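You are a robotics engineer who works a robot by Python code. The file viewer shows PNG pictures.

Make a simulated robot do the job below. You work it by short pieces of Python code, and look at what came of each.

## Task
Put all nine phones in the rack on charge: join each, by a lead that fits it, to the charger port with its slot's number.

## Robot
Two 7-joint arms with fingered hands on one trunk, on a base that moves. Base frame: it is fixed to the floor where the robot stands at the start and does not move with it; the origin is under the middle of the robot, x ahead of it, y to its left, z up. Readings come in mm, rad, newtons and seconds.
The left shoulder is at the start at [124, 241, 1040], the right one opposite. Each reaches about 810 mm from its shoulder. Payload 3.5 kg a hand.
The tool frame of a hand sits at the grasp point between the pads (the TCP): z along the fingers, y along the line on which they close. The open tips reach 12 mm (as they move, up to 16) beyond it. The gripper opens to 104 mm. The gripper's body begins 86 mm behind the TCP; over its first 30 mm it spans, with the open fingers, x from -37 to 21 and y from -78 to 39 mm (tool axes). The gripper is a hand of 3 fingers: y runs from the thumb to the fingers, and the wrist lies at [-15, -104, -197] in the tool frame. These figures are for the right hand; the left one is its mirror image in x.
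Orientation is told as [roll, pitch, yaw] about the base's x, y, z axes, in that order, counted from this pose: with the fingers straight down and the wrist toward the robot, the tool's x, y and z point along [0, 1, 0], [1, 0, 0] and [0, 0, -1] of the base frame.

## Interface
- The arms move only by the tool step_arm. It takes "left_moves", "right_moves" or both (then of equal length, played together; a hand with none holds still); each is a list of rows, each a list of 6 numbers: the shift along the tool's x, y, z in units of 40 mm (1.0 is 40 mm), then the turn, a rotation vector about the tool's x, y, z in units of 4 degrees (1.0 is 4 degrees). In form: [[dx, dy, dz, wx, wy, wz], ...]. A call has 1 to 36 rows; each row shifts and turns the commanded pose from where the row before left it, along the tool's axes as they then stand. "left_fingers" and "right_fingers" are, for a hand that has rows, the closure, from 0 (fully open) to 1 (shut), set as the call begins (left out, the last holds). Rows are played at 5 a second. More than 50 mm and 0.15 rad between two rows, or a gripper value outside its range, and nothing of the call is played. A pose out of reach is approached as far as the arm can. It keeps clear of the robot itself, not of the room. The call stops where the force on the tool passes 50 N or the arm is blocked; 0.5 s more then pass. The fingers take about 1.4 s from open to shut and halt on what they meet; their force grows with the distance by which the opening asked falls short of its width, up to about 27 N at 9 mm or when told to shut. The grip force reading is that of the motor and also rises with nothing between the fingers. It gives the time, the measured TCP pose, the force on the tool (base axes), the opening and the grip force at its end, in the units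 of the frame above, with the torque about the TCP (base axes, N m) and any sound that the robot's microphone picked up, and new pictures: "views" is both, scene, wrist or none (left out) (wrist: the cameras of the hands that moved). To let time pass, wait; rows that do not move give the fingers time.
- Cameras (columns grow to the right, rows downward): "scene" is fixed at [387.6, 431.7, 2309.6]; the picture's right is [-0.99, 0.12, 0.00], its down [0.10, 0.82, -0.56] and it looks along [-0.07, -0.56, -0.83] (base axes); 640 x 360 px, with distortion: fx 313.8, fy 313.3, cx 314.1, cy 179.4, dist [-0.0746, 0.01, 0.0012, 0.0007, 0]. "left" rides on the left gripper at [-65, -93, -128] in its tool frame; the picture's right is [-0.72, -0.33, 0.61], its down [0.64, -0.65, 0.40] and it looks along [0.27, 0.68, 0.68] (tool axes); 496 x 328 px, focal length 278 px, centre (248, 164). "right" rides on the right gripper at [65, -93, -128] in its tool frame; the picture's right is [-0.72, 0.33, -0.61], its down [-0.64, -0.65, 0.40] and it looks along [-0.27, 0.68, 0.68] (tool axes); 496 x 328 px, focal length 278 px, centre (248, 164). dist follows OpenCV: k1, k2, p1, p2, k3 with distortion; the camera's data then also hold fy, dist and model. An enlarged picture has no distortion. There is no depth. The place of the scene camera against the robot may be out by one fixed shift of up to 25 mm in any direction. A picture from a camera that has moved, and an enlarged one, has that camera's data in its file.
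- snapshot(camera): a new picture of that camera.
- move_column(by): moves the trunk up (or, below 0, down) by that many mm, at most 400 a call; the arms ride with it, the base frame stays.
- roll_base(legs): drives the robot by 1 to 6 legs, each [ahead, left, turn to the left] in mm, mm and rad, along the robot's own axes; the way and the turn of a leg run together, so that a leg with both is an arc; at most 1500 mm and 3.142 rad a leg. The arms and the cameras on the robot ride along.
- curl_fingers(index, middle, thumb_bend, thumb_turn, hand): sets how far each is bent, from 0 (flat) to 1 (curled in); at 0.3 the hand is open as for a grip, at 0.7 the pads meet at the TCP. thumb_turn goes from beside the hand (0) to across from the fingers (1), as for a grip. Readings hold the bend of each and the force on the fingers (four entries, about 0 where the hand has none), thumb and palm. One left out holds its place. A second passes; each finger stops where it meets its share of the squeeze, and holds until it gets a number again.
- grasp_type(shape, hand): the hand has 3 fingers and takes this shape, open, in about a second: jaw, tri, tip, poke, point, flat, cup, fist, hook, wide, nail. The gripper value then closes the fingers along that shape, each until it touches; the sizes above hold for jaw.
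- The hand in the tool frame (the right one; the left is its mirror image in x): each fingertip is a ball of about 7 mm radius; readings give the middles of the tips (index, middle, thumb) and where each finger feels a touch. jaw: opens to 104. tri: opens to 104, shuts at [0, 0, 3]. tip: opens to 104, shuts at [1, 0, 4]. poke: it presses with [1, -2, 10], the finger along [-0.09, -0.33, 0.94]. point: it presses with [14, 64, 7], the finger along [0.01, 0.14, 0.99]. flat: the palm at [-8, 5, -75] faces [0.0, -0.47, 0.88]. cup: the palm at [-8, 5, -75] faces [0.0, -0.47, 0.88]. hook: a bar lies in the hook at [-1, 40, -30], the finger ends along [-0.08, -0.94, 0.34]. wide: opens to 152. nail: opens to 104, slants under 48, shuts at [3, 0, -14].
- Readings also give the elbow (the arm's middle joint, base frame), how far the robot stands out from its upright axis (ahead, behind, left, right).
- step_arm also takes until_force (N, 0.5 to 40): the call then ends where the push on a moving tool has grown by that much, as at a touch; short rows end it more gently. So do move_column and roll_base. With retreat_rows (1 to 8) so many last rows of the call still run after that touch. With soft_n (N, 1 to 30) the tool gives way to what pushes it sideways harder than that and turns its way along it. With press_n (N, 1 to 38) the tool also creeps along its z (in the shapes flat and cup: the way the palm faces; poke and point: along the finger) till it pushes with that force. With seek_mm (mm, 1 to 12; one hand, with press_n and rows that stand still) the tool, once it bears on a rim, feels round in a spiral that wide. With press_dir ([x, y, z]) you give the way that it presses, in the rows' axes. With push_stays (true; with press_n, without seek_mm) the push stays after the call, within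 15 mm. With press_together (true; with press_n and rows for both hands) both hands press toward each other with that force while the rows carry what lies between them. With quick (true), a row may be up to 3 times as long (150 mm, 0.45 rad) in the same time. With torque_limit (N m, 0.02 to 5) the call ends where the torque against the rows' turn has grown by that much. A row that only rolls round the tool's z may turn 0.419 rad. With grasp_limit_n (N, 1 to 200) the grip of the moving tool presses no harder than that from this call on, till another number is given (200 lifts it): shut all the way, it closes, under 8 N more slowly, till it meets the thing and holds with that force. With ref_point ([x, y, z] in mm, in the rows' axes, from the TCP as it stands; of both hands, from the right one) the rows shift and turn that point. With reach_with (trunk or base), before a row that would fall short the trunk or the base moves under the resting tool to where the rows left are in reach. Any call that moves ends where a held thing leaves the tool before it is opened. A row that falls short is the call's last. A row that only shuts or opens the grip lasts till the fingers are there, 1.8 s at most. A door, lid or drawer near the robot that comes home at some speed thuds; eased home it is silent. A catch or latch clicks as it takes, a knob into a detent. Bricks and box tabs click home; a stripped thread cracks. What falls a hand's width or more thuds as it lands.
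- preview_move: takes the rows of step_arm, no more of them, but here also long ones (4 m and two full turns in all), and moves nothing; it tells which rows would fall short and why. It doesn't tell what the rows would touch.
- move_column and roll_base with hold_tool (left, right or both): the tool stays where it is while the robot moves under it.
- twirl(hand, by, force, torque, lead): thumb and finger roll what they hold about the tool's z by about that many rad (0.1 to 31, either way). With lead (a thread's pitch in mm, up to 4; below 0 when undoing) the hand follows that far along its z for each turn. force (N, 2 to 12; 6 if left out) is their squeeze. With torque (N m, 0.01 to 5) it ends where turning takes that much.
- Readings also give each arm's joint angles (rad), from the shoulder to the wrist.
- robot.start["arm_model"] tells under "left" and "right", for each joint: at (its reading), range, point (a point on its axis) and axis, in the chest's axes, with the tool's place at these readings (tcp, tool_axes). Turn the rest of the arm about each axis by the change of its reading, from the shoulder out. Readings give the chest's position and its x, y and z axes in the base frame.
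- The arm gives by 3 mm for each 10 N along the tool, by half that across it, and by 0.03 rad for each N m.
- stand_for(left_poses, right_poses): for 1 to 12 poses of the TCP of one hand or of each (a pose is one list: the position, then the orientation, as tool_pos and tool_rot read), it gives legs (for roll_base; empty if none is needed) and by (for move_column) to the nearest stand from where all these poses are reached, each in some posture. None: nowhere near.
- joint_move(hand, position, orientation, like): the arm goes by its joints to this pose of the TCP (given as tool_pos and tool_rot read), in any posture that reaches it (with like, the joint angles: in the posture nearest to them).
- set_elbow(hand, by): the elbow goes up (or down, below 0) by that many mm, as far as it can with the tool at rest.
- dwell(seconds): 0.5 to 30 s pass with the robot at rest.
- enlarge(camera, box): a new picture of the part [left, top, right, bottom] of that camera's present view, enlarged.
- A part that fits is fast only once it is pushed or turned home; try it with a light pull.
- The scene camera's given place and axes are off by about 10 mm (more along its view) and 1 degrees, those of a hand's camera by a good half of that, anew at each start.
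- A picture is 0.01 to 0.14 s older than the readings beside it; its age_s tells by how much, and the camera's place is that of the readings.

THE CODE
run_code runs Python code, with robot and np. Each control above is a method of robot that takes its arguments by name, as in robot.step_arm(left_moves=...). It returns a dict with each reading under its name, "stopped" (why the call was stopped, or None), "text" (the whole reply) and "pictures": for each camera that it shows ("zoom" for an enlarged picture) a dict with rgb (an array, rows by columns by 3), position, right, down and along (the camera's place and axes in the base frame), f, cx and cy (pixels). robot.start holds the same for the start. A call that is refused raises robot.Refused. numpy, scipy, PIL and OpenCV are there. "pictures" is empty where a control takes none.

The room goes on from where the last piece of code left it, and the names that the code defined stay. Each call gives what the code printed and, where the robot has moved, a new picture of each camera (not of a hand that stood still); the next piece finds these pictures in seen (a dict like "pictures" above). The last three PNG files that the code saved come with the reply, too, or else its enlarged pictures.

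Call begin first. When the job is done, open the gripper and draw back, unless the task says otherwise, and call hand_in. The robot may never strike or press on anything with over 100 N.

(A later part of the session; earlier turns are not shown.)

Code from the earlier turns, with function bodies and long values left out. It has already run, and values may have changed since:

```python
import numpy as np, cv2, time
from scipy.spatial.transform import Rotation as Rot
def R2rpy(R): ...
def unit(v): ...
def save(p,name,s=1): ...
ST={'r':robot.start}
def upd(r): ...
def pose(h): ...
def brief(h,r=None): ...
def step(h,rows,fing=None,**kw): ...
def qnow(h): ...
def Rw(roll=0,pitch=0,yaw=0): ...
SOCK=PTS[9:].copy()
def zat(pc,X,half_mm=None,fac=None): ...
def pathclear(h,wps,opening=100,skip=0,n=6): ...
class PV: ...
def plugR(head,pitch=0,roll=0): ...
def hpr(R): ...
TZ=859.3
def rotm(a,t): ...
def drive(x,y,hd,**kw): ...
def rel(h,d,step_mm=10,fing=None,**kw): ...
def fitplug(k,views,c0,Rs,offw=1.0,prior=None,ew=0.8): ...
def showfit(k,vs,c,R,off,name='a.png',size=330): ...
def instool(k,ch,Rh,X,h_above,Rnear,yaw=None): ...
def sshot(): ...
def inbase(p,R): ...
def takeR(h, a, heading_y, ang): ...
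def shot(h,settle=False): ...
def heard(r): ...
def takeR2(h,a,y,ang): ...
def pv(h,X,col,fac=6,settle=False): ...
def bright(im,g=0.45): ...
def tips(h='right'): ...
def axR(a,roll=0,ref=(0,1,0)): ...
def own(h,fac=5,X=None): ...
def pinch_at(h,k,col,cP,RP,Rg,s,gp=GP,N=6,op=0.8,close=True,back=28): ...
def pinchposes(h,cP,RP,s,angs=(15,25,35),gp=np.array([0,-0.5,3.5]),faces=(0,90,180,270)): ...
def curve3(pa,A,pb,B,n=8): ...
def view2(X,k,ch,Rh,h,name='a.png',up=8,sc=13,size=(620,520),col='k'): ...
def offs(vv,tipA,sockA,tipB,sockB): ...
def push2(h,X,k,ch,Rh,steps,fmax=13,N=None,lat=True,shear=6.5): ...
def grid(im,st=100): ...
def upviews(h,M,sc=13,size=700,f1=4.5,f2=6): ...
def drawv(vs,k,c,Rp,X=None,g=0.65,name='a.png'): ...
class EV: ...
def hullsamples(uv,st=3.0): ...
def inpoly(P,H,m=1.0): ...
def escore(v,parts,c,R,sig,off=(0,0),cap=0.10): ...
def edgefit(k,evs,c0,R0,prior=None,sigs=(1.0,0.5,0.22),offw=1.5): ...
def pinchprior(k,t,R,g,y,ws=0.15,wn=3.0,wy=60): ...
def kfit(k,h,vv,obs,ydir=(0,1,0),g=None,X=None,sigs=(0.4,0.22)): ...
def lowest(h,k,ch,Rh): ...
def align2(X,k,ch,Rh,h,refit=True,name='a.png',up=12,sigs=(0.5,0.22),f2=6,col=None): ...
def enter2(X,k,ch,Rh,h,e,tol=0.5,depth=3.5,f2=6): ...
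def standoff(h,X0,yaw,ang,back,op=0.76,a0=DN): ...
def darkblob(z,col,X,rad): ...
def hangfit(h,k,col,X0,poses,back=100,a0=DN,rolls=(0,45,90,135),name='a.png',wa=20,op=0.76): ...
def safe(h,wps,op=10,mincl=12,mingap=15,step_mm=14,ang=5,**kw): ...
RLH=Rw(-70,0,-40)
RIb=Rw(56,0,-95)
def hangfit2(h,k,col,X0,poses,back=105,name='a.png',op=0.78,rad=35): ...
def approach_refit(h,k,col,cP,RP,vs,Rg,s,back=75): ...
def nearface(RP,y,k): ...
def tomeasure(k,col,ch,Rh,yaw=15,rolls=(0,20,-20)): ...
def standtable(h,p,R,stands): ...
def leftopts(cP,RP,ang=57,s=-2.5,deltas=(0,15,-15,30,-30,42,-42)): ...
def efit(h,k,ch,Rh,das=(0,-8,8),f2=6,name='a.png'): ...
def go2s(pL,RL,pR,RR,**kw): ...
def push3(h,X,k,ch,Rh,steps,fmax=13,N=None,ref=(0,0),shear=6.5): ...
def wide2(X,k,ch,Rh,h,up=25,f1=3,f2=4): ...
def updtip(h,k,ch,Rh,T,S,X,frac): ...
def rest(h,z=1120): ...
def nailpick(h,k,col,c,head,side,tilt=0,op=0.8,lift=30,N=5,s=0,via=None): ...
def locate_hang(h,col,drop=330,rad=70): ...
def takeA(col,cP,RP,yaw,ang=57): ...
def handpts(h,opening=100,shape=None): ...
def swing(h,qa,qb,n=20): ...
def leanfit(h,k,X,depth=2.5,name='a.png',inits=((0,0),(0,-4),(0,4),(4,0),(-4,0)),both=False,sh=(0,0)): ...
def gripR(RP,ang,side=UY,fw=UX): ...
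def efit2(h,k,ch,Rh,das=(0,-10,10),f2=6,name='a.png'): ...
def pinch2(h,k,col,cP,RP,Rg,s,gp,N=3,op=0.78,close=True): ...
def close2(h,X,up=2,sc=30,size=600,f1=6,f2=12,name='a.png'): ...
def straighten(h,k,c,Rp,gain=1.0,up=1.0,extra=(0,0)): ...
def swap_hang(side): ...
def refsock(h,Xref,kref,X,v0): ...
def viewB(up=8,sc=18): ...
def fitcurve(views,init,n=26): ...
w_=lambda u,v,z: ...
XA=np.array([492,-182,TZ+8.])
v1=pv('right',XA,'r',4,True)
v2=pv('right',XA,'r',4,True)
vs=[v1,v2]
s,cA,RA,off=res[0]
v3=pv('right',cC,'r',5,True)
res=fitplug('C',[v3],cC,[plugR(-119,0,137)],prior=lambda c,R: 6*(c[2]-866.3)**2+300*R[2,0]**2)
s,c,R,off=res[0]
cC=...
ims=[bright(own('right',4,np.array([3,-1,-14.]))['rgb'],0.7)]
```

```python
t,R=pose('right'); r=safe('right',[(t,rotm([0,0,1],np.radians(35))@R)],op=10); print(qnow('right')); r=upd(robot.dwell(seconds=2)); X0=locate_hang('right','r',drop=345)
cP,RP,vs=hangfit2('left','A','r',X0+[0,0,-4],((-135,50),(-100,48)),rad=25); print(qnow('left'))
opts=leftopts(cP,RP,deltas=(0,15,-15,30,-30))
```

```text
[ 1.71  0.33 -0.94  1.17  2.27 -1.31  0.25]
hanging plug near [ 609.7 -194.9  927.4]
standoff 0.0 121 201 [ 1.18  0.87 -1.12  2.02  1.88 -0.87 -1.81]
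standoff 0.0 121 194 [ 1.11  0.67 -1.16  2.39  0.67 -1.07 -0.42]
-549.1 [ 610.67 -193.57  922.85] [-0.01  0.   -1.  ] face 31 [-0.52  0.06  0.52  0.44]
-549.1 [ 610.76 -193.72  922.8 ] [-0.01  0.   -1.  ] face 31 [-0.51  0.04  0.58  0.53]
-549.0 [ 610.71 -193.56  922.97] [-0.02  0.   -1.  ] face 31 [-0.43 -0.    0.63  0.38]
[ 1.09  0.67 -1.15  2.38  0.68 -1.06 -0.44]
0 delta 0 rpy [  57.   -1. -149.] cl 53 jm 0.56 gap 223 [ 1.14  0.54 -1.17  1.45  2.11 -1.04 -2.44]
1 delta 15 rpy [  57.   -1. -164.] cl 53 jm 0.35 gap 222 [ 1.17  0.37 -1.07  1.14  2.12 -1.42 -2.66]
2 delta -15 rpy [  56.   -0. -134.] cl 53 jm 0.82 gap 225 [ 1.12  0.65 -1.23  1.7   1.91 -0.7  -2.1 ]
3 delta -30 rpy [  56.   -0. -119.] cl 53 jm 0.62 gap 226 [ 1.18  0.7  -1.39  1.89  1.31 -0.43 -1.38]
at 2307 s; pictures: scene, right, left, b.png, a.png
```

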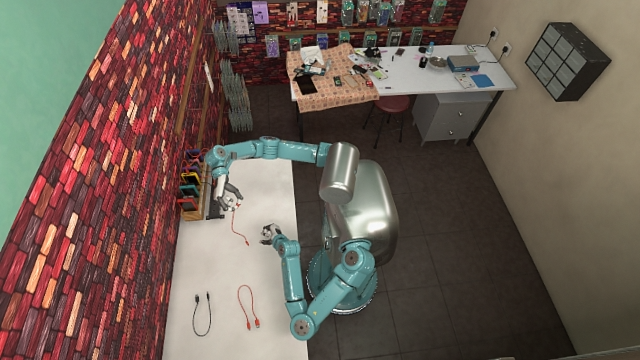

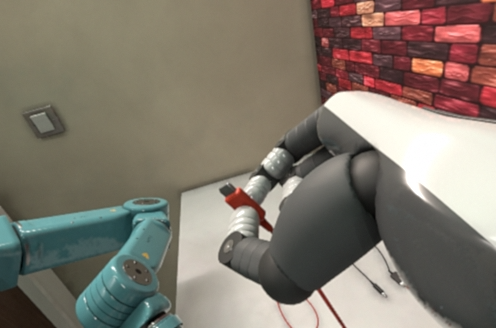

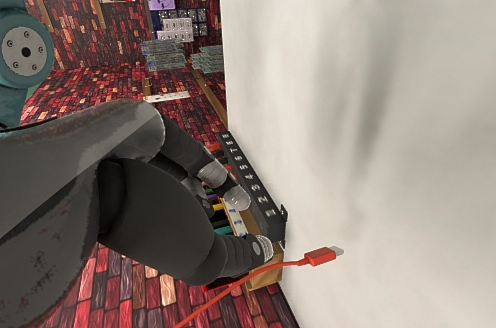

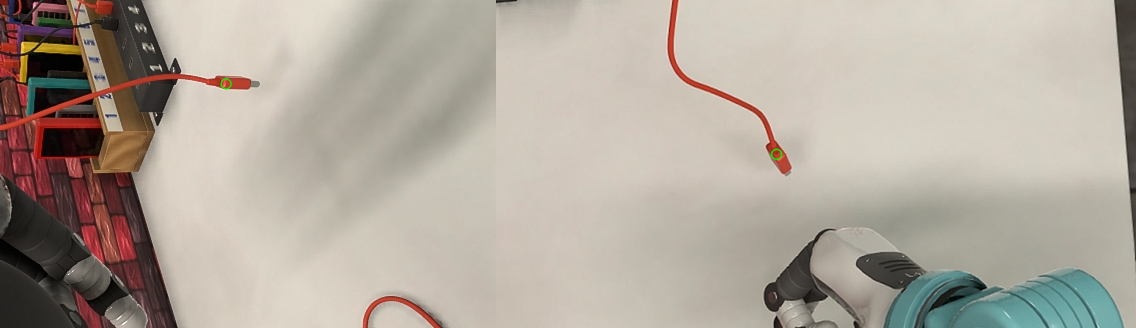

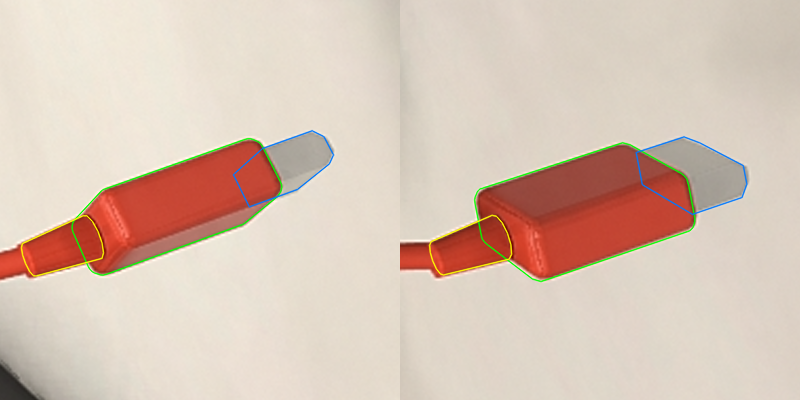

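```python
def takeA(col,cP,RP,yaw,ang=57):
    Rg=takeR('left',RP[:,0],yaw,ang); t,R=pose('left'); mid=R@Rot.from_rotvec(Rot.from_matrix(R.T@Rg).as_rotvec()*0.5).as_matrix(); safe('left',[(cP-mid[:,2]*110,mid),(cP-Rg[:,2]*80,Rg)],20,step_mm=20)
    pinch_at('left','A',col,cP,RP,Rg,-3,gp=np.array([-0.9,-1.2,3.0]),N=3,op=0.75); r=step('left',[[0.0]*6]*3,None,grasp_limit_n=6); print(tips('left'),qnow('left'))
    a=np.array([-np.sin(np.radians(ang)),-0.06,np.cos(np.radians(ang))]); a=unit(a); return np.array([-0.6,-1.6,3.7])+a*3.5,axR(a,90,[0,1,0])
chA,RhA=takeA('r',cP,RP,-141); brief('left')
```

```text
tool err [-0.03  0.11 -0.22] image off [1.13 1.95] total [ 0.4  -1.54  1.25]
now [-0.2  -0.13  0.02]
([[-0.9, 10.0, 3.5], [7.7, -3.6, -52.8], [-0.3, -9.4, 2.3]], 5.3, [3.1, 0.1, 0.0, 0.0, 3.1, 0.0], [[-2.0, 4.6, 3.4], None, [-0.9, -3.3, 3.0]])
([[-0.9, 10.0, 3.5], [7.7, -3.6, -52.8], [-0.3, -9.4, 2.3]], 5.3, [3.1, 0.0, 0.0, 0.0, 3.1, 0.0], [[-1.0, 4.8, 4.4], None, [-0.8, -3.3, 3.0]])
([[-0.9, 10.0, 3.5], [8.7, -2.5, -57.7], [-0.3, -9.4, 2.3]], 4.4, [6.0, 0.0, 0.0, 0.0, 6.0, 0.0], [[-0.5, 4.9, 3.9], None, [-1.3, -2.5, 2.9]]) [ 1.11  0.61 -1.17  1.6   2.01 -0.87 -2.27]
left t 2318.9 pos [ 610.7 -192.7  927.7] rpy [  56.4   -0.3 -140.9] F [0.9 0.2 0.6] w 4.4 gf 6.3 stop None
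at 2319 s; pictures: scene, left, a.png
```

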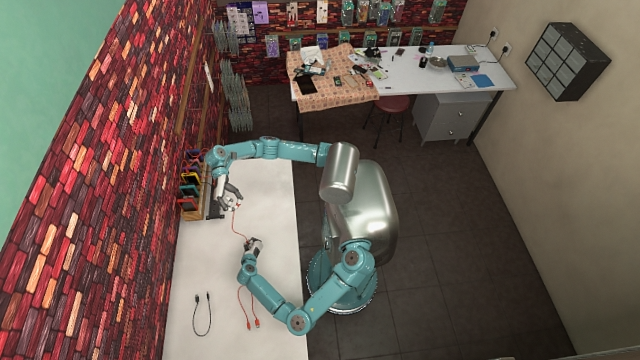

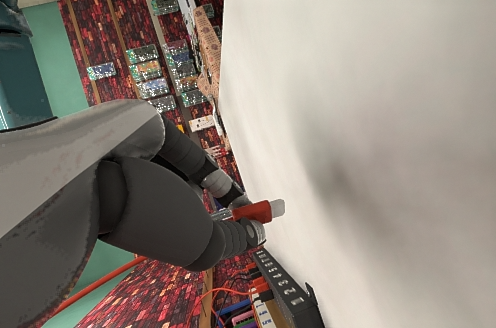

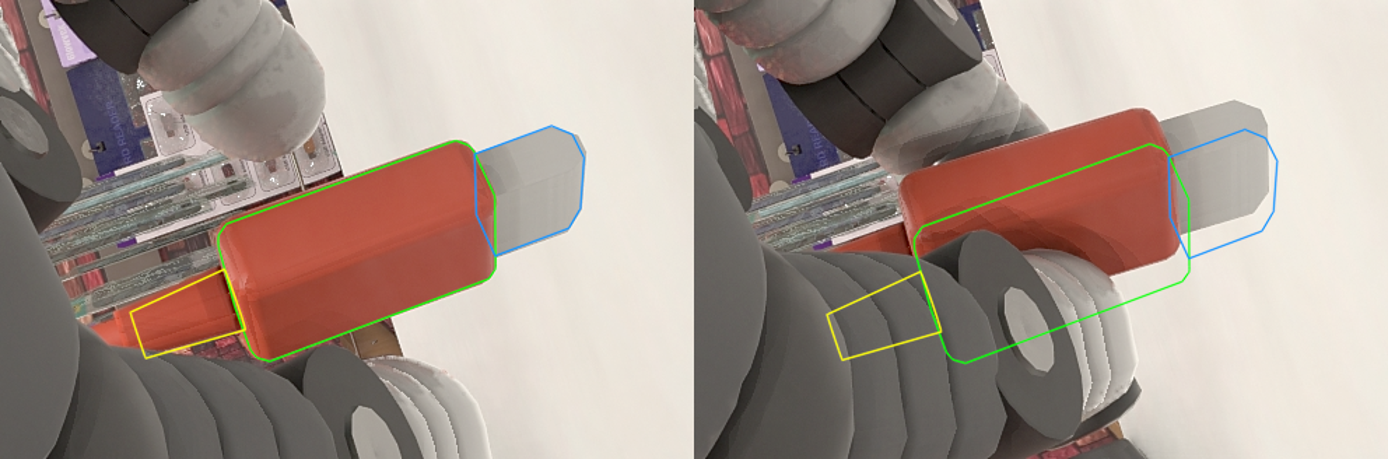

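```python
safe('left',[inbase([510,80,1010],RIb)],op=10,step_mm=16); print(qnow('left'))
safe('right',[inbase([530,-90,1160],Rw(10,0,75))],op=10,step_mm=16); print(qnow('right'))
safe('left',[inbase([505,90,1120],Rw(0,0,-70)),inbase([498,60,1200],RLH)],op=10,step_mm=16); print(qnow('left'))
safe('right',[inbase([535,-70,1050],Rw(-35,0,82)),inbase([520,-30,1000],Rw(-60,0,85))],op=10,step_mm=16); print(qnow('right'))
safe('left',[inbase([490,16,1280],RLH)],op=10,step_mm=16); print(qnow('left'),tips('left'),tips('right'))
t,R=pose('left'); tail=t+R@(chA-RhA[:,0]*25); print('A tail',tail,'dir',-R@RhA[:,0])
Rr=Rw(-75,0,85); gN=np.array([3,-1.6,-14]); pr_=np.r_[tail[:2]+[12,12],948.]-Rr@gN
r=safe('right',[(pr_,Rr)],op=10,step_mm=10); print(qnow('right'),tips('right')[2],r['right_wrist_force'],ST['r']['left_wrist_force'])
```

```text
[ 1.12  0.88 -1.11  2.26  0.72 -0.8  -0.57]
[ 1.81  0.45 -1.14  1.22  1.93 -1.54 -0.39]
[ 1.35  0.59 -0.73  1.45  2.13 -1.26  0.52]
[ 1.32  0.62 -1.44  2.21  0.24 -1.04 -0.07]
[ 1.56  0.47 -0.76  1.38  2.11 -1.25  0.69] ([[-0.8, 9.2, 4.4], [8.1, -1.7, -59.1], [-0.3, -9.4, 2.3]], 3.7, [5.5, 0.1, 0.0, 0.0, 5.5, 0.0], [[-0.8, 4.8, 4.2], None, [0.5, -2.5, 3.8]]) ([[3.5, 7.6, -14.0], [-8.0, -2.6, -59.1], [3.7, -9.6, -14.8]], 2.6, [4.6, 0.1, 0.0, 0.0, 4.6, 0.0], [[3.4, 2.3, -13.2], None, [1.9, -5.4, -13.7]])
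A tail [ 603.93 -165.11 1269.54] dir [ 0.55  0.58 -0.6 ]
[ 1.1   0.36 -1.55  1.95 -0.35 -1.02  0.  ] [4.6, 0.1, 0.0, 0.1, 4.9, 0.0] [0.4, 0.2, 0.3] [0.4, 0.1, -0.1]
at 2339 s; pictures: scene, right, left
```

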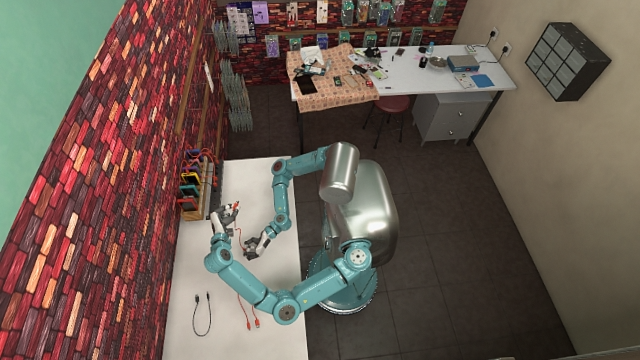

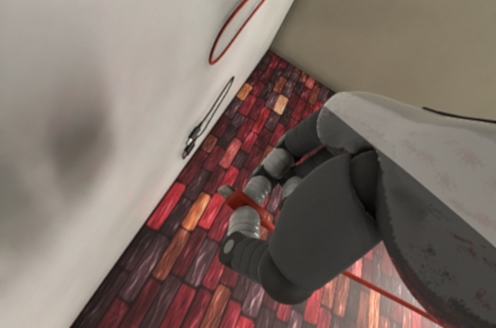

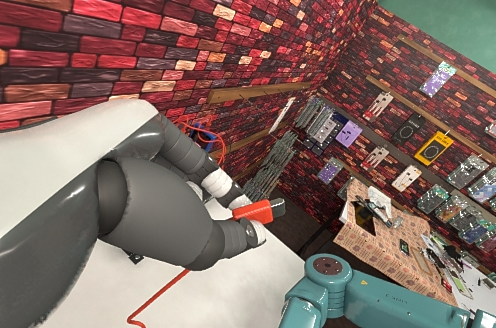

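```python
r=step('right',[[0.0]*6]*6,0.72); t,R=pose('right')
r=safe('right',[(t-R[:,2]*58,R)],op=30,step_mm=7,until_force=2.5); z1=shot('right')
r=safe('right',[(t+[-65,-55,40],Rw(-52,0,72))],op=30,step_mm=10); print(qnow('right'))
r=upd(robot.grasp_type(shape='tip',hand='right')); r=step('right',[[0.0]*6]*6,0.78,grasp_limit_n=5); r=upd(robot.dwell(seconds=1.5)); z2=shot('right')
save(np.hstack([grid(z1['rgb']),grid(z2['rgb'])]),'a.png')
X0=locate_hang('left','r',drop=345,rad=60)
```

```text
[ 1.1   0.39 -1.29  2.29  0.15 -1.53 -0.02]
hanging plug near [ 607.5 -169.9  962.2]
at 2352 s; pictures: scene, right, a.png, b.png
```

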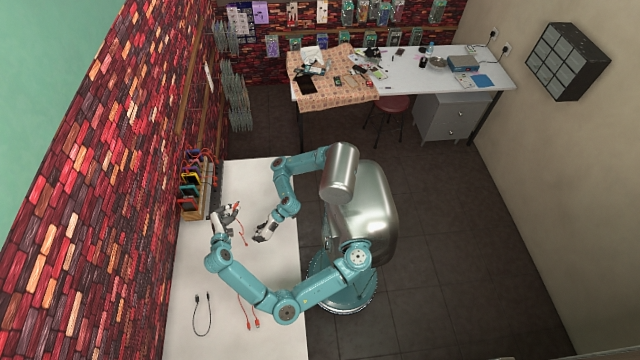

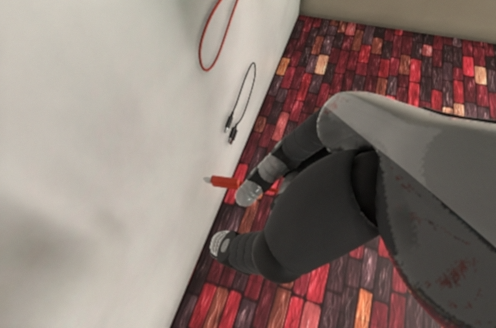

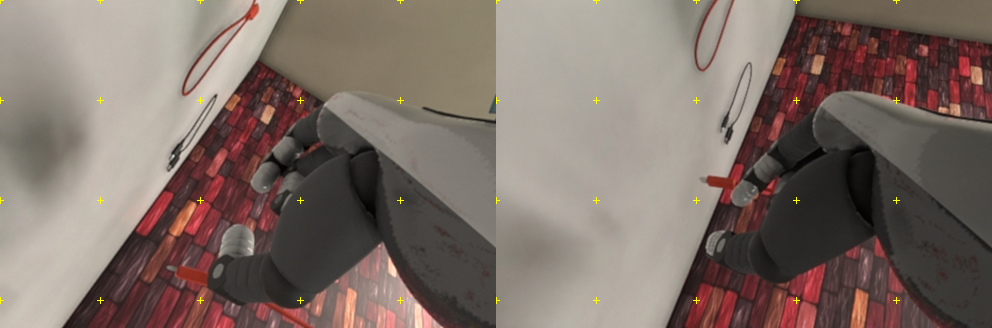

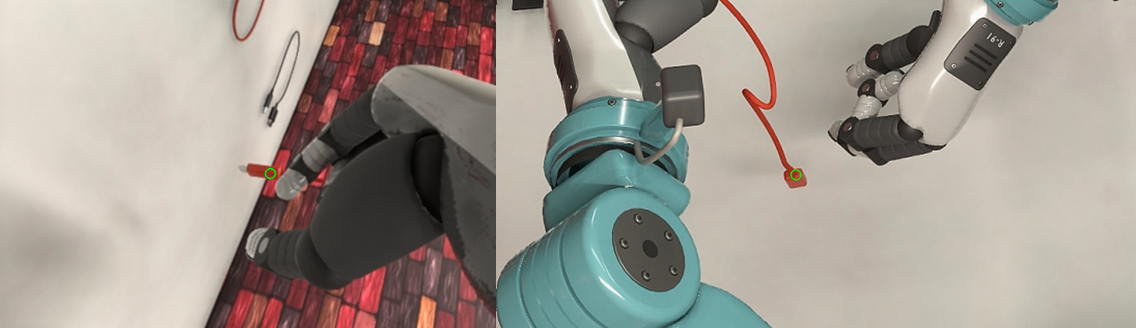

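```python
X0=np.array([608,-168,952.])
cP,RP,vs=hangfit2('right','C','r',X0,((55,36),(105,36)),rad=15); print(qnow('right'))
opts=pinchposes('right',cP,RP,-3,angs=(55,62),faces=(0,180,20,200,-20,160))
```

```text
standoff 0.1 114 118 [ 1.31 -0.01 -1.2   1.98  0.4  -1.87  0.3 ]
standoff 0.0 166 126 [ 1.31  0.52 -1.06  2.15  1.14 -1.18 -0.55]
-438.4 [ 606.69 -169.02  958.89] [ 0.01 -0.16 -0.99] face 88 [ 0.62  0.21 -0.56 -0.38]
-438.3 [ 606.79 -168.92  958.87] [ 0.   -0.16 -0.99] face 89 [ 0.58  0.32 -0.61 -0.42]
-438.2 [ 606.7  -168.98  959.01] [ 0.01 -0.16 -0.99] face 88 [ 0.54  0.24 -0.68 -0.38]
[ 1.31  0.53 -1.07  2.15  1.14 -1.16 -0.55]
0 face 180 ang 55 rpy [-56.   9.  88.] cl 92 jm 0.44 cord [15.2, 16.6, 31.1] gap 171 [ 1.21  0.38 -1.38  2.08  0.32 -1.21 -0.28]
1 face 180 ang 62 rpy [-63.   9.  88.] cl 92 jm 0.41 cord [18.3, 18.5, 34.1] gap 195 [ 1.17  0.4  -1.42  2.11  0.15 -1.18 -0.28]
2 face 200 ang 55 rpy [-59.   8.  68.] cl 92 jm 0.46 cord [15.5, 16.6, 31.4] gap 181 [ 1.36  0.19 -1.59  1.98  0.17 -1.54  0.14]
3 face 200 ang 62 rpy [-66.   8.  68.] cl 84 jm 0.44 cord [18.4, 18.5, 34.1] gap 205 [ 1.27  0.18 -1.59  1.99 -0.01 -1.57  0.05]
4 face 160 ang 55 rpy [-53.   9. 109.] cl 92 jm 0.49 cord [14.8, 16.6, 30.8] gap 165 [ 1.18  0.51 -1.26  2.02  0.77 -0.91 -0.79]
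5 face 160 ang 62 rpy [-60.   9. 109.] cl 92 jm 0.45 cord [18.2, 18.5, 34.0] gap 189 [ 1.13  0.54 -1.27  2.07  0.61 -0.82 -0.78]
at 2356 s; pictures: scene, right, a.png
```

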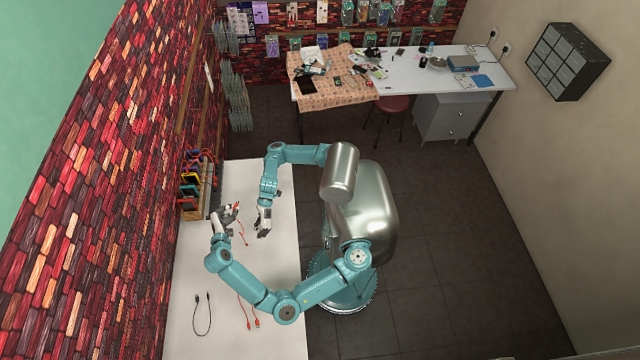

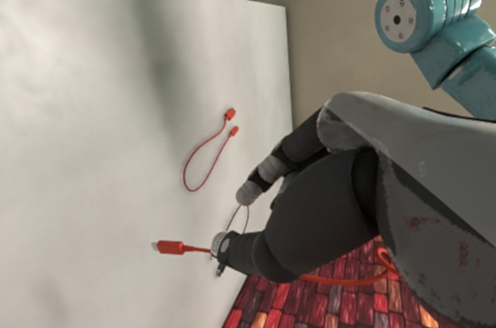

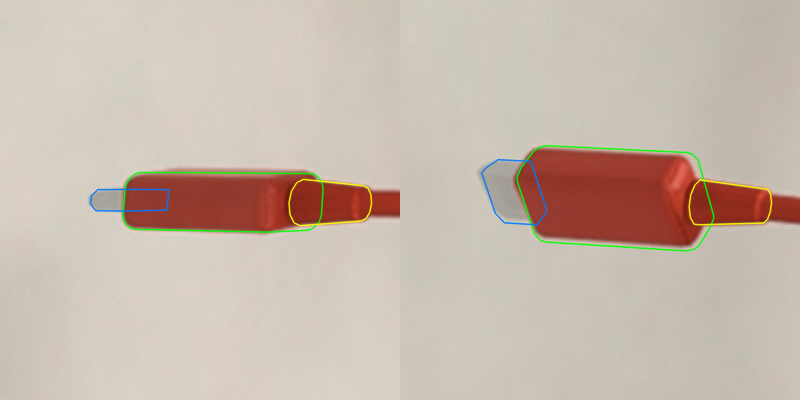

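```python
t0,R0_=pose('left'); r=rel('left',[0,0,-45],6); t1,_=pose('left'); cP=cP+(t1-t0); r=upd(robot.dwell(seconds=1.0))
cP,RP,vs=hangfit2('right','C','r',cP,((105,36),(60,40)),rad=9,name=None)
yy=RP[:,2]*np.sign(RP[1,2]); Rg=takeR2('right',RP[:,0],yy,53); print(np.degrees(R2rpy(Rg)))
cP,RP,vs=approach_refit('right','C','r',cP,RP,vs,Rg,-3,back=55)
yy=RP[:,2]*np.sign(RP[1,2]); Rg=takeR2('right',RP[:,0],yy,53)
chC,RhC=pinch2('right','C','r',cP,RP,Rg,-3,np.array([0.5,-1.2,3.7]),close=False); print(chC,qnow('right'))
```

```text
standoff 0.0 127 126 [ 1.22  0.55 -1.12  2.16  1.05 -1.11 -0.56]
standoff 0.0 123 135 [ 1.25  0.06 -1.34  2.05  0.29 -1.77  0.3 ]
-460.9 [ 602.62 -168.34  911.76] [ 0.   -0.16 -0.99] face 92 [-0.17 -0.15  0.15  0.38]
-460.7 [ 602.51 -168.38  911.84] [ 0.01 -0.15 -0.99] face 92 [-0.18 -0.11  0.16  0.32]
-460.7 [ 602.8  -168.27  911.71] [ 0.01 -0.16 -0.99] face 92 [-0.21 -0.22  0.06  0.45]
[-53.     8.92  91.68]
refit [ 1.19  0.03 -0.88] [ 0.01 -0.15 -0.99] roll change 6 [ 0.11 -0.84  0.14  0.36 -0.69  0.55]
tool err [ 1.22 -0.2   0.11] image off [0.05 0.27] total [ 1.01 -0.36  0.19]
[ 3.89 -1.56  5.71] [ 1.24  0.46 -1.51  2.01  0.39 -0.93 -0.31]
at 2370 s; pictures: scene, right, left, b.png, a.png
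```

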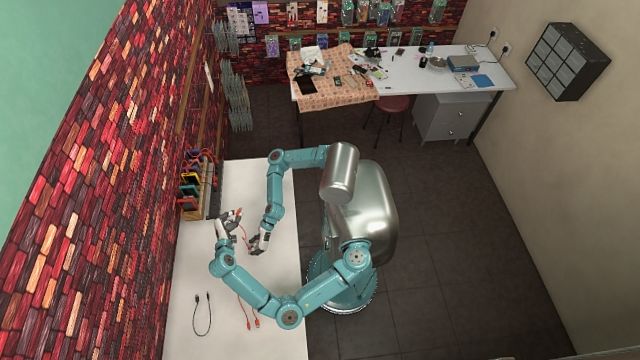

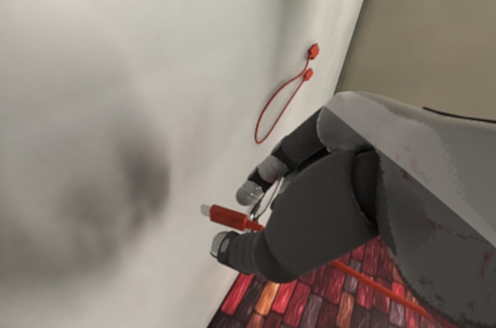

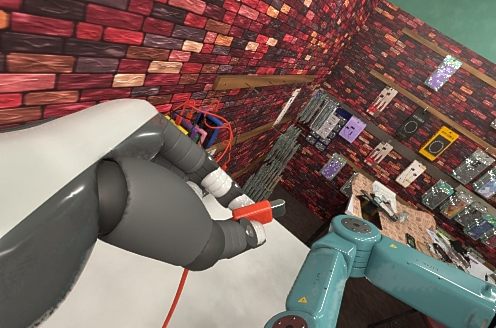

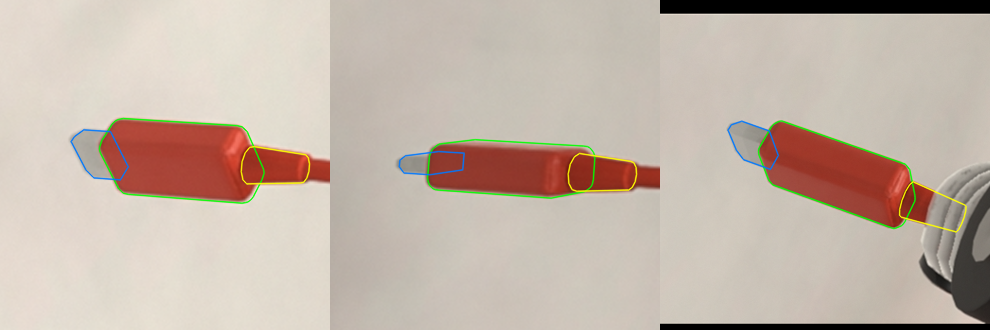

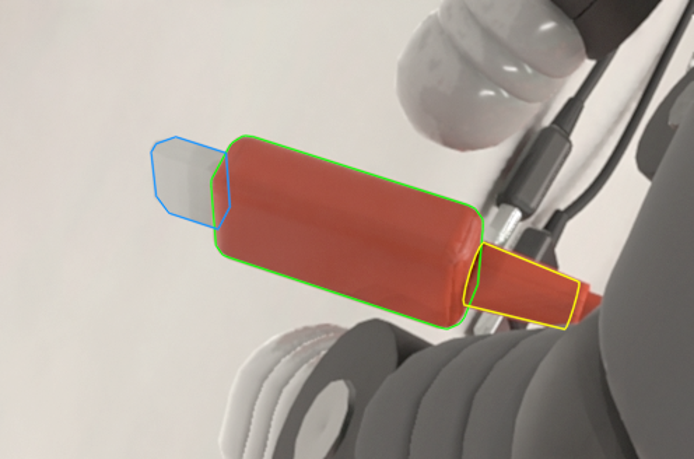

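```python
r=step('right',[[0.0]*6]*4,1.0,grasp_limit_n=3); print(tips('right')); r=step('right',[[0.0]*6]*3,None,grasp_limit_n=5); v=pv('right',cP,'r',5,True); print(tips('right')); t,R=pose('right')
save(bright(v.draw('C',t+R@chC,R@RhC,(0,0)),0.7),'a.png',1.4)
```

```text
([[2.5, 4.2, 3.7], [-7.8, -3.2, -53.5], [0.7, -7.2, 3.0]], 0.0, [1.0, 0.1, 0.1, 0.1, 3.8, 0.0], [[3.9, 2.5, -12.1], None, [2.9, -2.7, -3.3]])
([[2.0, 3.9, 4.0], [-8.1, -2.9, -56.5], [0.7, -7.2, 3.0]], 0.0, [0.4, 0.0, 0.0, 0.1, 0.0, 0.0], [[3.3, 3.5, -12.2], None, None])
at 2373 s; pictures: scene, right, a.png
```

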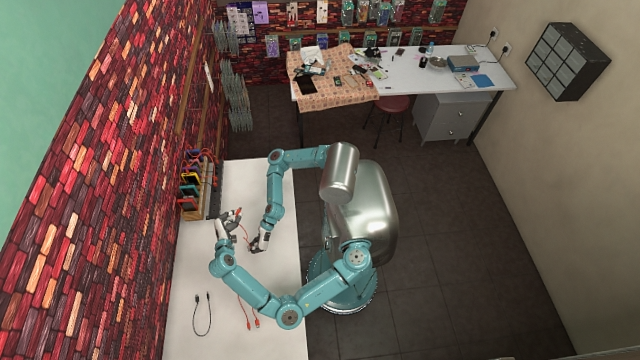

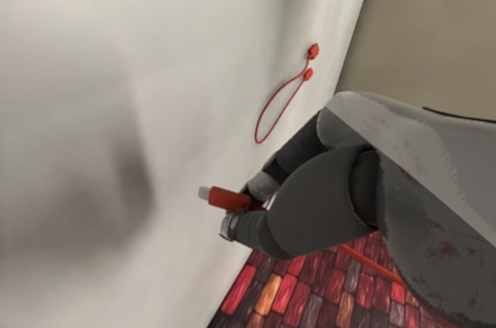

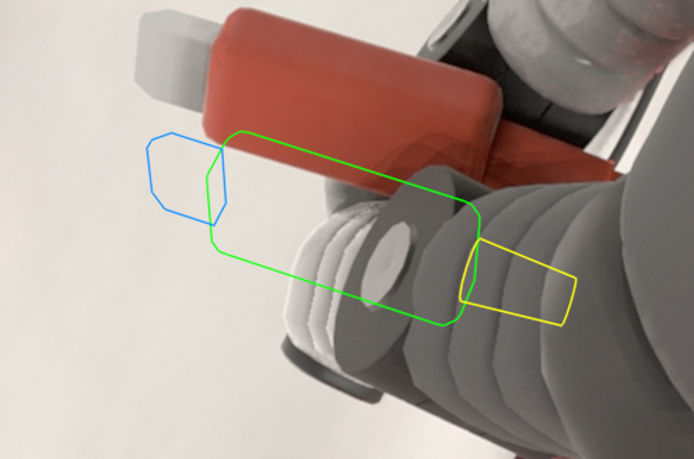

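```python
r=step('right',[[0.0]*6]*5,0.76); t,R=pose('right'); r=safe('right',[(t-R[:,2]*45+[0,0,-10],R)],op=25,step_mm=7,until_force=2.5); r=upd(robot.dwell(seconds=1.5))
cP,RP,vs=hangfit2('right','C','r',cP,((125,40),(60,40)),rad=15,name=None)
yy=RP[:,2]*np.sign(RP[1,2]); Rg=takeR2('right',RP[:,0],yy,53); print(np.degrees(R2rpy(Rg)))
cP,RP,vs=approach_refit('right','C','r',cP,RP,vs,Rg,-3,back=55)
yy=RP[:,2]*np.sign(RP[1,2]); Rg=takeR2('right',RP[:,0],yy,53)
chC,RhC=pinch2('right','C','r',cP,RP,Rg,-3,np.array([-0.7,-1.2,5.3]),close=False); print(chC,qnow('right'))
zs=zat(sshot(),cP,fac=24); save(PV(zs,'r').draw('C',cP,RP,(0,0)),'c.png')
```

```text
standoff 0.0 72 143 [ 1.6   0.74 -1.56  2.05  1.68 -0.65 -1.23]
standoff 0.0 120 132 [ 1.53  0.09 -1.56  2.06  0.49 -1.66  0.59]
-489.8 [ 598.14 -167.27  911.03] [-0.01 -0.15 -0.99] face 91 [-0.76 -0.63  1.    0.2 ]
-489.7 [ 598.17 -167.25  911.01] [-0.01 -0.15 -0.99] face 91 [-0.76 -0.63  0.93  0.22]
-489.7 [ 598.19 -167.21  911.04] [-0.01 -0.15 -0.99] face 91 [-0.8  -0.68  0.88  0.26]
[-52.31   8.48  91.24]
refit [ 0.51 -0.33  0.17] [-0.01 -0.15 -0.99] roll change 4 [-0.71 -1.18  0.69 -0.18 -0.21  0.8 ]
tool err [ 0.67 -0.09  0.07] image off [0.27 0.69] total [ 0.03 -0.45  0.18]
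[ 1.73 -1.62  7.29] [ 1.5   0.42 -1.78  2.03  0.33 -0.91  0.03]
at 2390 s; pictures: scene, right, b.png, a.png, c.png
```

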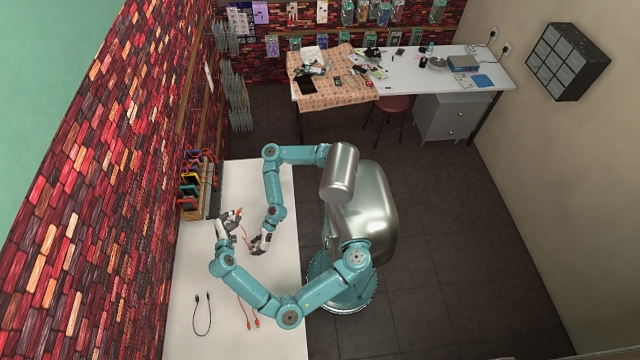

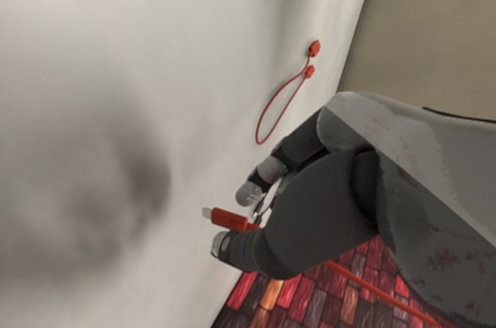

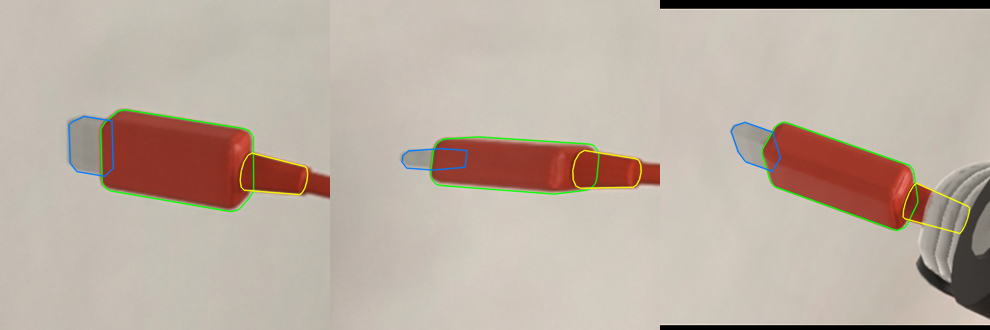

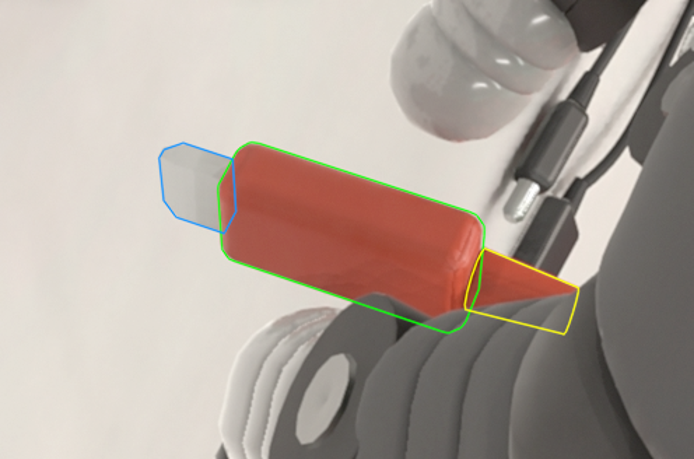

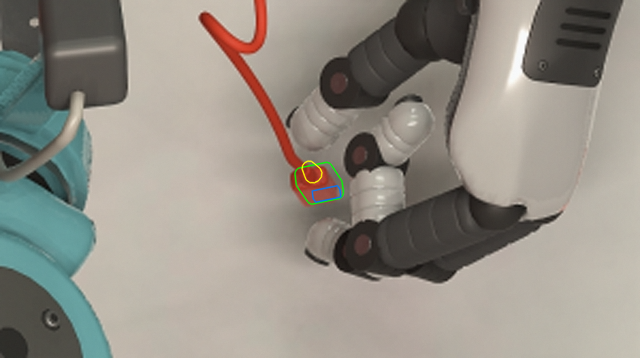

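```python
r=step('right',[[0.0]*6]*4,1.0,grasp_limit_n=3); print(tips('right')); r=step('right',[[0.0]*6]*3,None,grasp_limit_n=5); v=pv('right',cP,'r',5,True); print(tips('right')); t,R=pose('right')
zs=zat(sshot(),cP,fac=24)
save(np.hstack([bright(v.draw('C',t+R@chC,R@RhC,(0,0)),0.7),zs['rgb'][:328]]),'a.png',1.2)
```

```text
([[0.7, 9.7, 3.5], [-9.0, -3.9, -52.5], [0.0, -7.3, 3.7]], 0.0, [3.4, 0.1, 0.0, 0.0, 3.4, 0.1], [[0.9, 4.5, 3.7], None, [-0.2, -3.5, 4.0]])
([[0.7, 9.7, 3.5], [-9.5, -2.8, -56.1], [-0.3, -8.2, 3.0]], 1.6, [4.9, 0.0, 0.1, 0.0, 4.9, 0.0], [[1.1, 4.2, 3.9], None, [0.7, -3.2, 3.2]])
at 2393 s; pictures: scene, right, a.png
```

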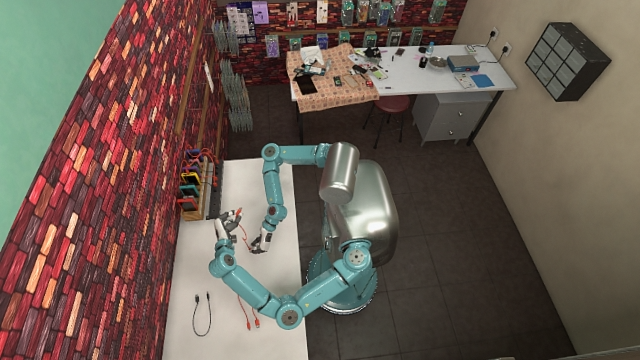

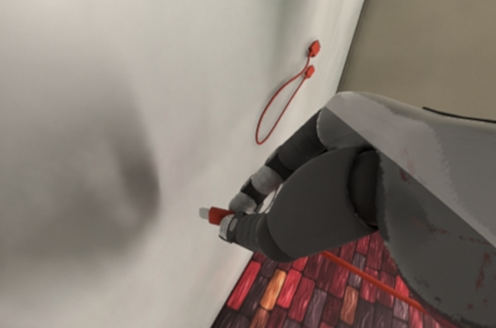

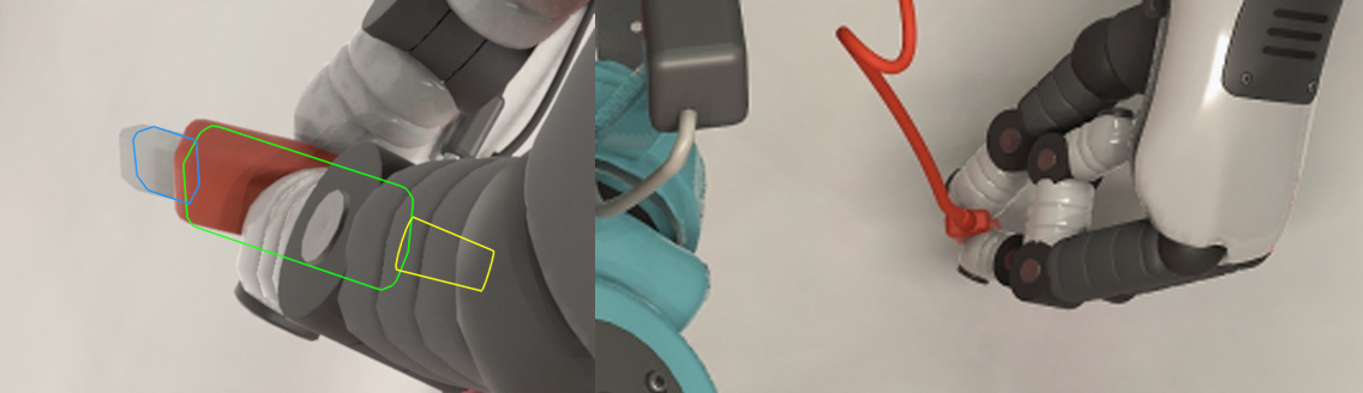

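```python
r=safe('right',[(np.array([620,-290,990.]),Rw(-55,0,90))],op=10,step_mm=14); print(qnow('right'))
r=safe('left',[(np.array([660,-150,1190.]),Rw(-15,0,-65)),(np.array([670,-150,1120.]),Rw(58,-3,-80))],op=10,step_mm=16); print(qnow('left'))
r=safe('right',[(np.array([725,-305,1035.]),Rw(-55,0,90))],op=10,step_mm=14); print(qnow('right'),tips('right'),tips('left'))
chC=chC+[0.8,1.2,-0.8]
chC,RhC,vv=efit2('right','C',chC,RhC)
t,R=pose('right'); save(bright(zat(sshot(),t+[-30,60,50],fac=7)['rgb'],0.8),'b.png')
```

```text
[ 1.61  0.91 -1.73  2.23  0.4  -0.65 -0.  ]
[ 1.58  0.61 -1.26  2.08  0.66 -1.07 -0.17]
[ 1.9   0.77 -1.92  1.83  0.85 -0.36 -0.27] ([[0.8, 8.0, 4.2], [-9.7, -2.7, -57.1], [2.1, -7.6, 3.3]], 1.2, [5.0, 0.1, 0.0, 0.0, 4.9, 0.1], [[1.2, 4.2, 3.5], None, [0.5, -2.5, 3.5]]) ([[-2.4, 10.4, 4.4], [8.1, -1.7, -59.1], [-0.6, -9.1, 2.2]], 4.8, [5.6, 0.0, 0.0, 0.0, 5.6, 0.0], [[-0.7, 5.2, 4.1], None, [-1.3, -3.2, 3.6]])
0 -47.2 [ 2.76 -1.4   8.22] [ 0.81 -0.07  0.58] [-0.03  0.85 -0.01 -0.68]
-10 -44.6 [ 2.78 -1.39  7.79] [ 0.81 -0.08  0.58] [-0.08  0.97 -0.31 -0.43]
10 -45.6 [ 2.8  -1.73  8.55] [ 0.82 -0.06  0.58] [-0.32  0.59 -0.03 -0.78]
pinch centre in plug frame [-3.8 -3.  -1.2] pinch line [-0.1   0.04 -0.99]
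at 2404 s; pictures: scene, right, left, a.png, b.png
```

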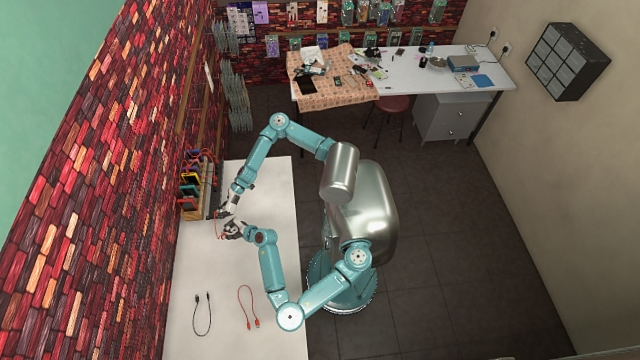

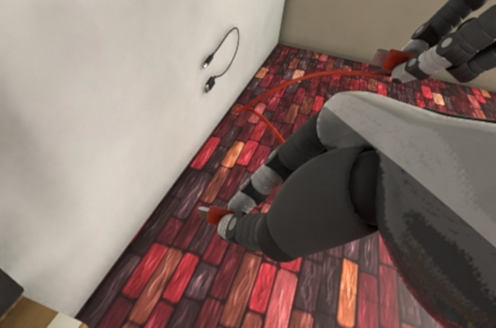

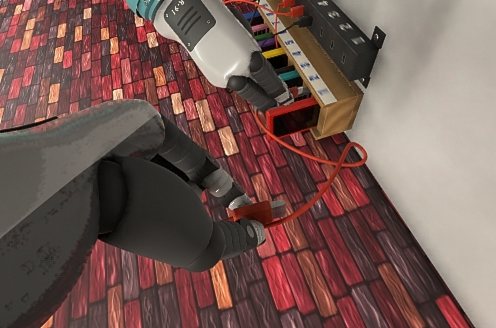

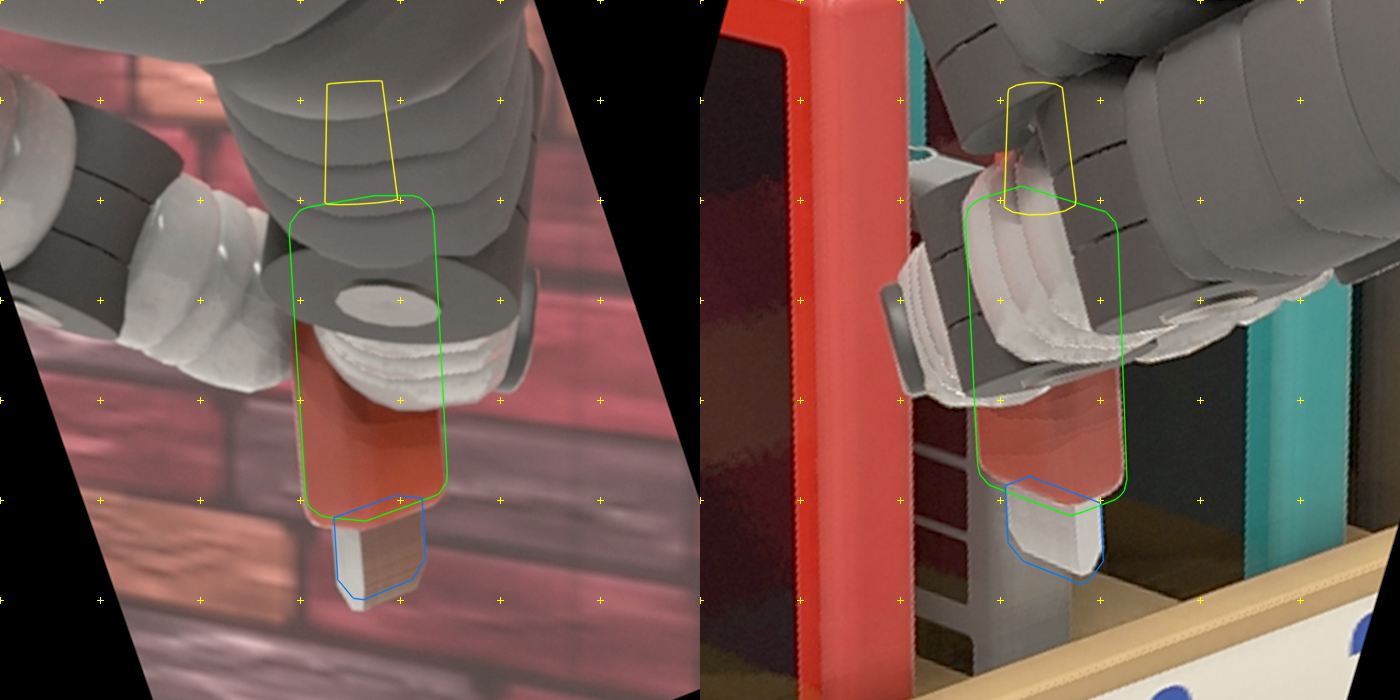

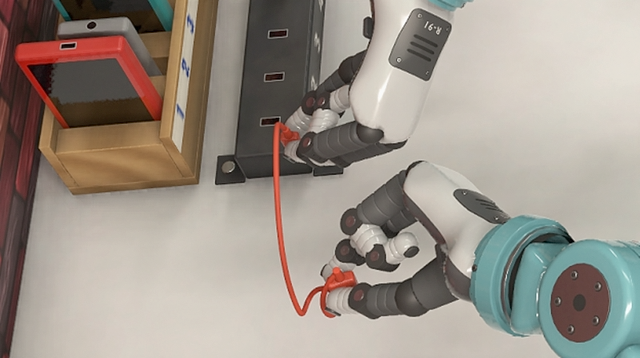

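```python
pL,RL=pose('left'); pR,RR=pose('right'); go2s(pL+[-10,30,100],RL,pR+[-10,0,95],RR)
drive(100,-385,0.244); r=upd(robot.set_elbow(hand='right',by=-150)); print(qnow('right'),qnow('left'))
X=SOCK[2].copy(); pS,RS=instool('C',chC,RhC,X,25,pose('right')[1]); print(X,pS,np.degrees(R2rpy(RS)))
print(pathclear('right',[(pS+[-70,20,50],RS),(pS+[-25,0,25],RS),(pS,RS),(pS-[0,0,29],RS)],10))
pO,RO=X+np.array([-72,190,110]),Rw(60,-3,-76)
go2s(pO+[-40,20,60],RO,pS+[-60,15,45],RS); go2s(pO,RO,pS,RS); print(qnow('right'),qnow('left'),tips('right')[2],tips('left')[2])
e,chC,RhC,vv=align2(X,'C',chC,RhC,'right',f2=8)
```

```text
base [103.5, -386.3, 0.229] None
[ 1.48  0.73 -1.04  1.86  1.15 -0.93 -0.79] [ 1.78  0.67 -1.15  2.04  0.98 -1.15 -0.29]
[ 884.78 -476.58 1023.27] [ 879.66 -475.84 1073.88] [-54.49  -3.79  92.21]
(np.float64(3.2274187393825003e-06), np.float64(10.381140173689204), array([ 1.35,  0.71, -0.98,  1.2 ,  1.49, -0.68, -1.44]))
[ 1.39  0.7  -0.95  1.2   1.47 -0.75 -1.42] [ 1.66  0.12 -1.27  1.11  1.01 -0.66 -0.8 ] [5.5, 0.0, 0.1, 0.1, 5.4, 0.0] [5.7, 0.1, 0.0, 0.0, 5.8, 0.0]
to socket [ -2.5    0.67 -24.46] readings [ -2.5   1.6 -25.4] lean [ 0.2 -1.3] yaw 1.6 score -40 [([0.25, 0.03], 0.95), ([-0.07, 1.23], 0.92)] shift [0.4 0.3 0.8]
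at 2416 s; pictures: scene, right, left, a.png
```

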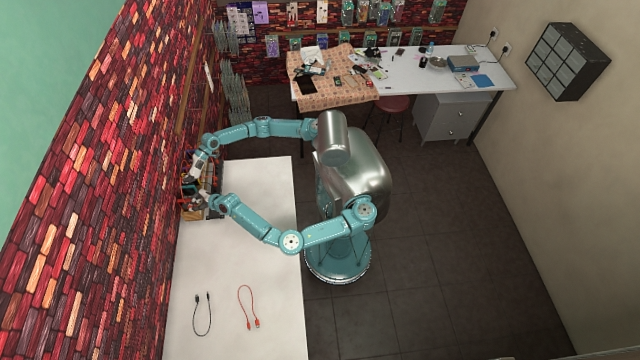

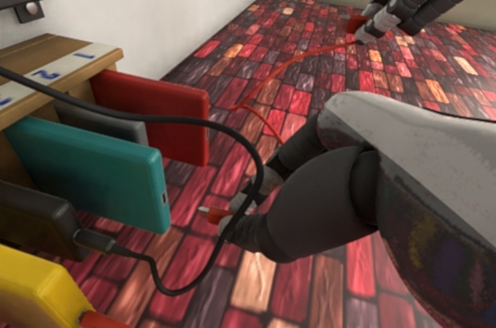

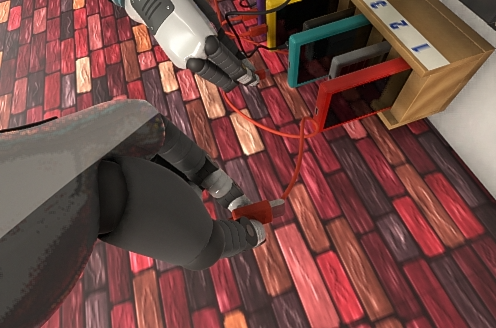

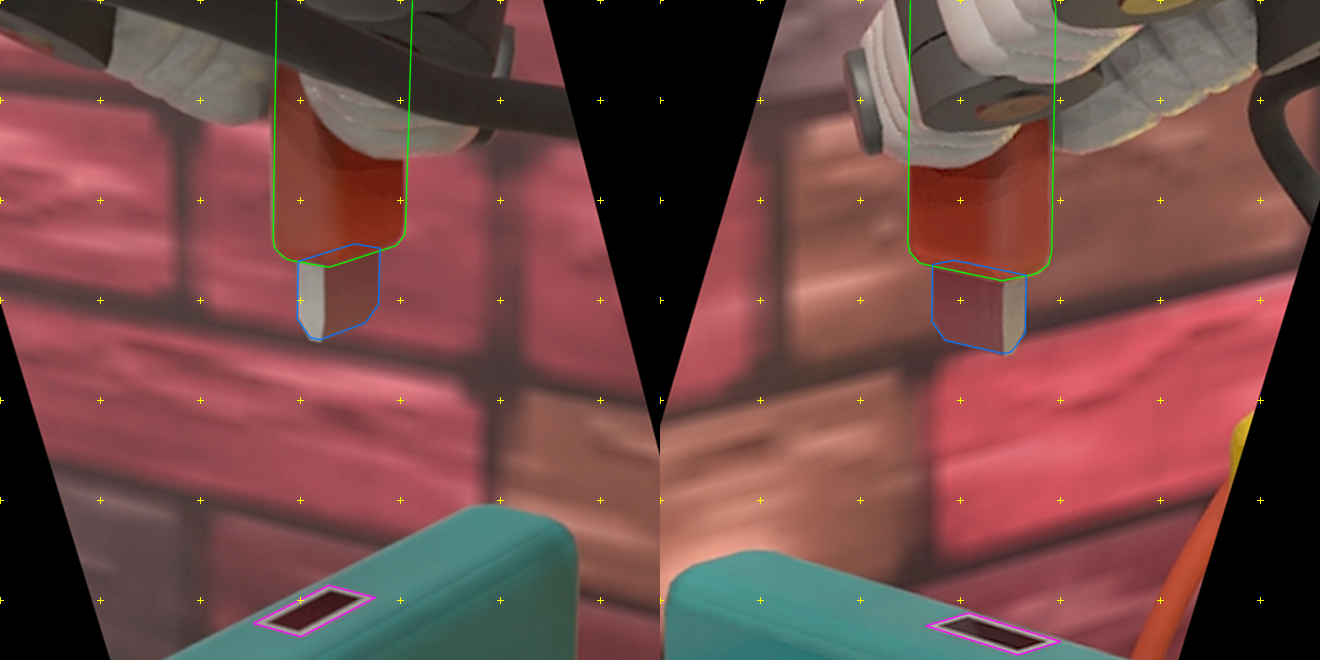

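```python
ok,chC,RhC=enter2(X,'C',chC,RhC,'right',e,f2=8,depth=3.3)
vv=close2('right',X,name='b.png')
```

```text
to socket [ 0.39  0.1  -1.33] readings [ 1.5  0.  -0.7] lean [0.3 1.2] yaw 1.9 score -39 [([0.19, -0.15], 0.89), ([-0.58, 0.6], 0.88)] shift [-0.4  0.4  0.5]
tip [-0.5  0.5 -1.9] F [0.2, 0.8, 2.4] ([[0.8, 8.2, 4.5], [-9.7, -2.7, -57.1], [-1.0, -7.5, 3.0]], 0.9, [5.4, 0.0, 0.1, 0.0, 5.3, 0.0], [[0.4, 4.0, 4.0], None, [0.3, -2.9, 3.1]]) []
tip by readings [-0.43  0.13 -1.68] lean [0.3 1. ]
at 2419 s; pictures: scene, right, a.png, b.png
```

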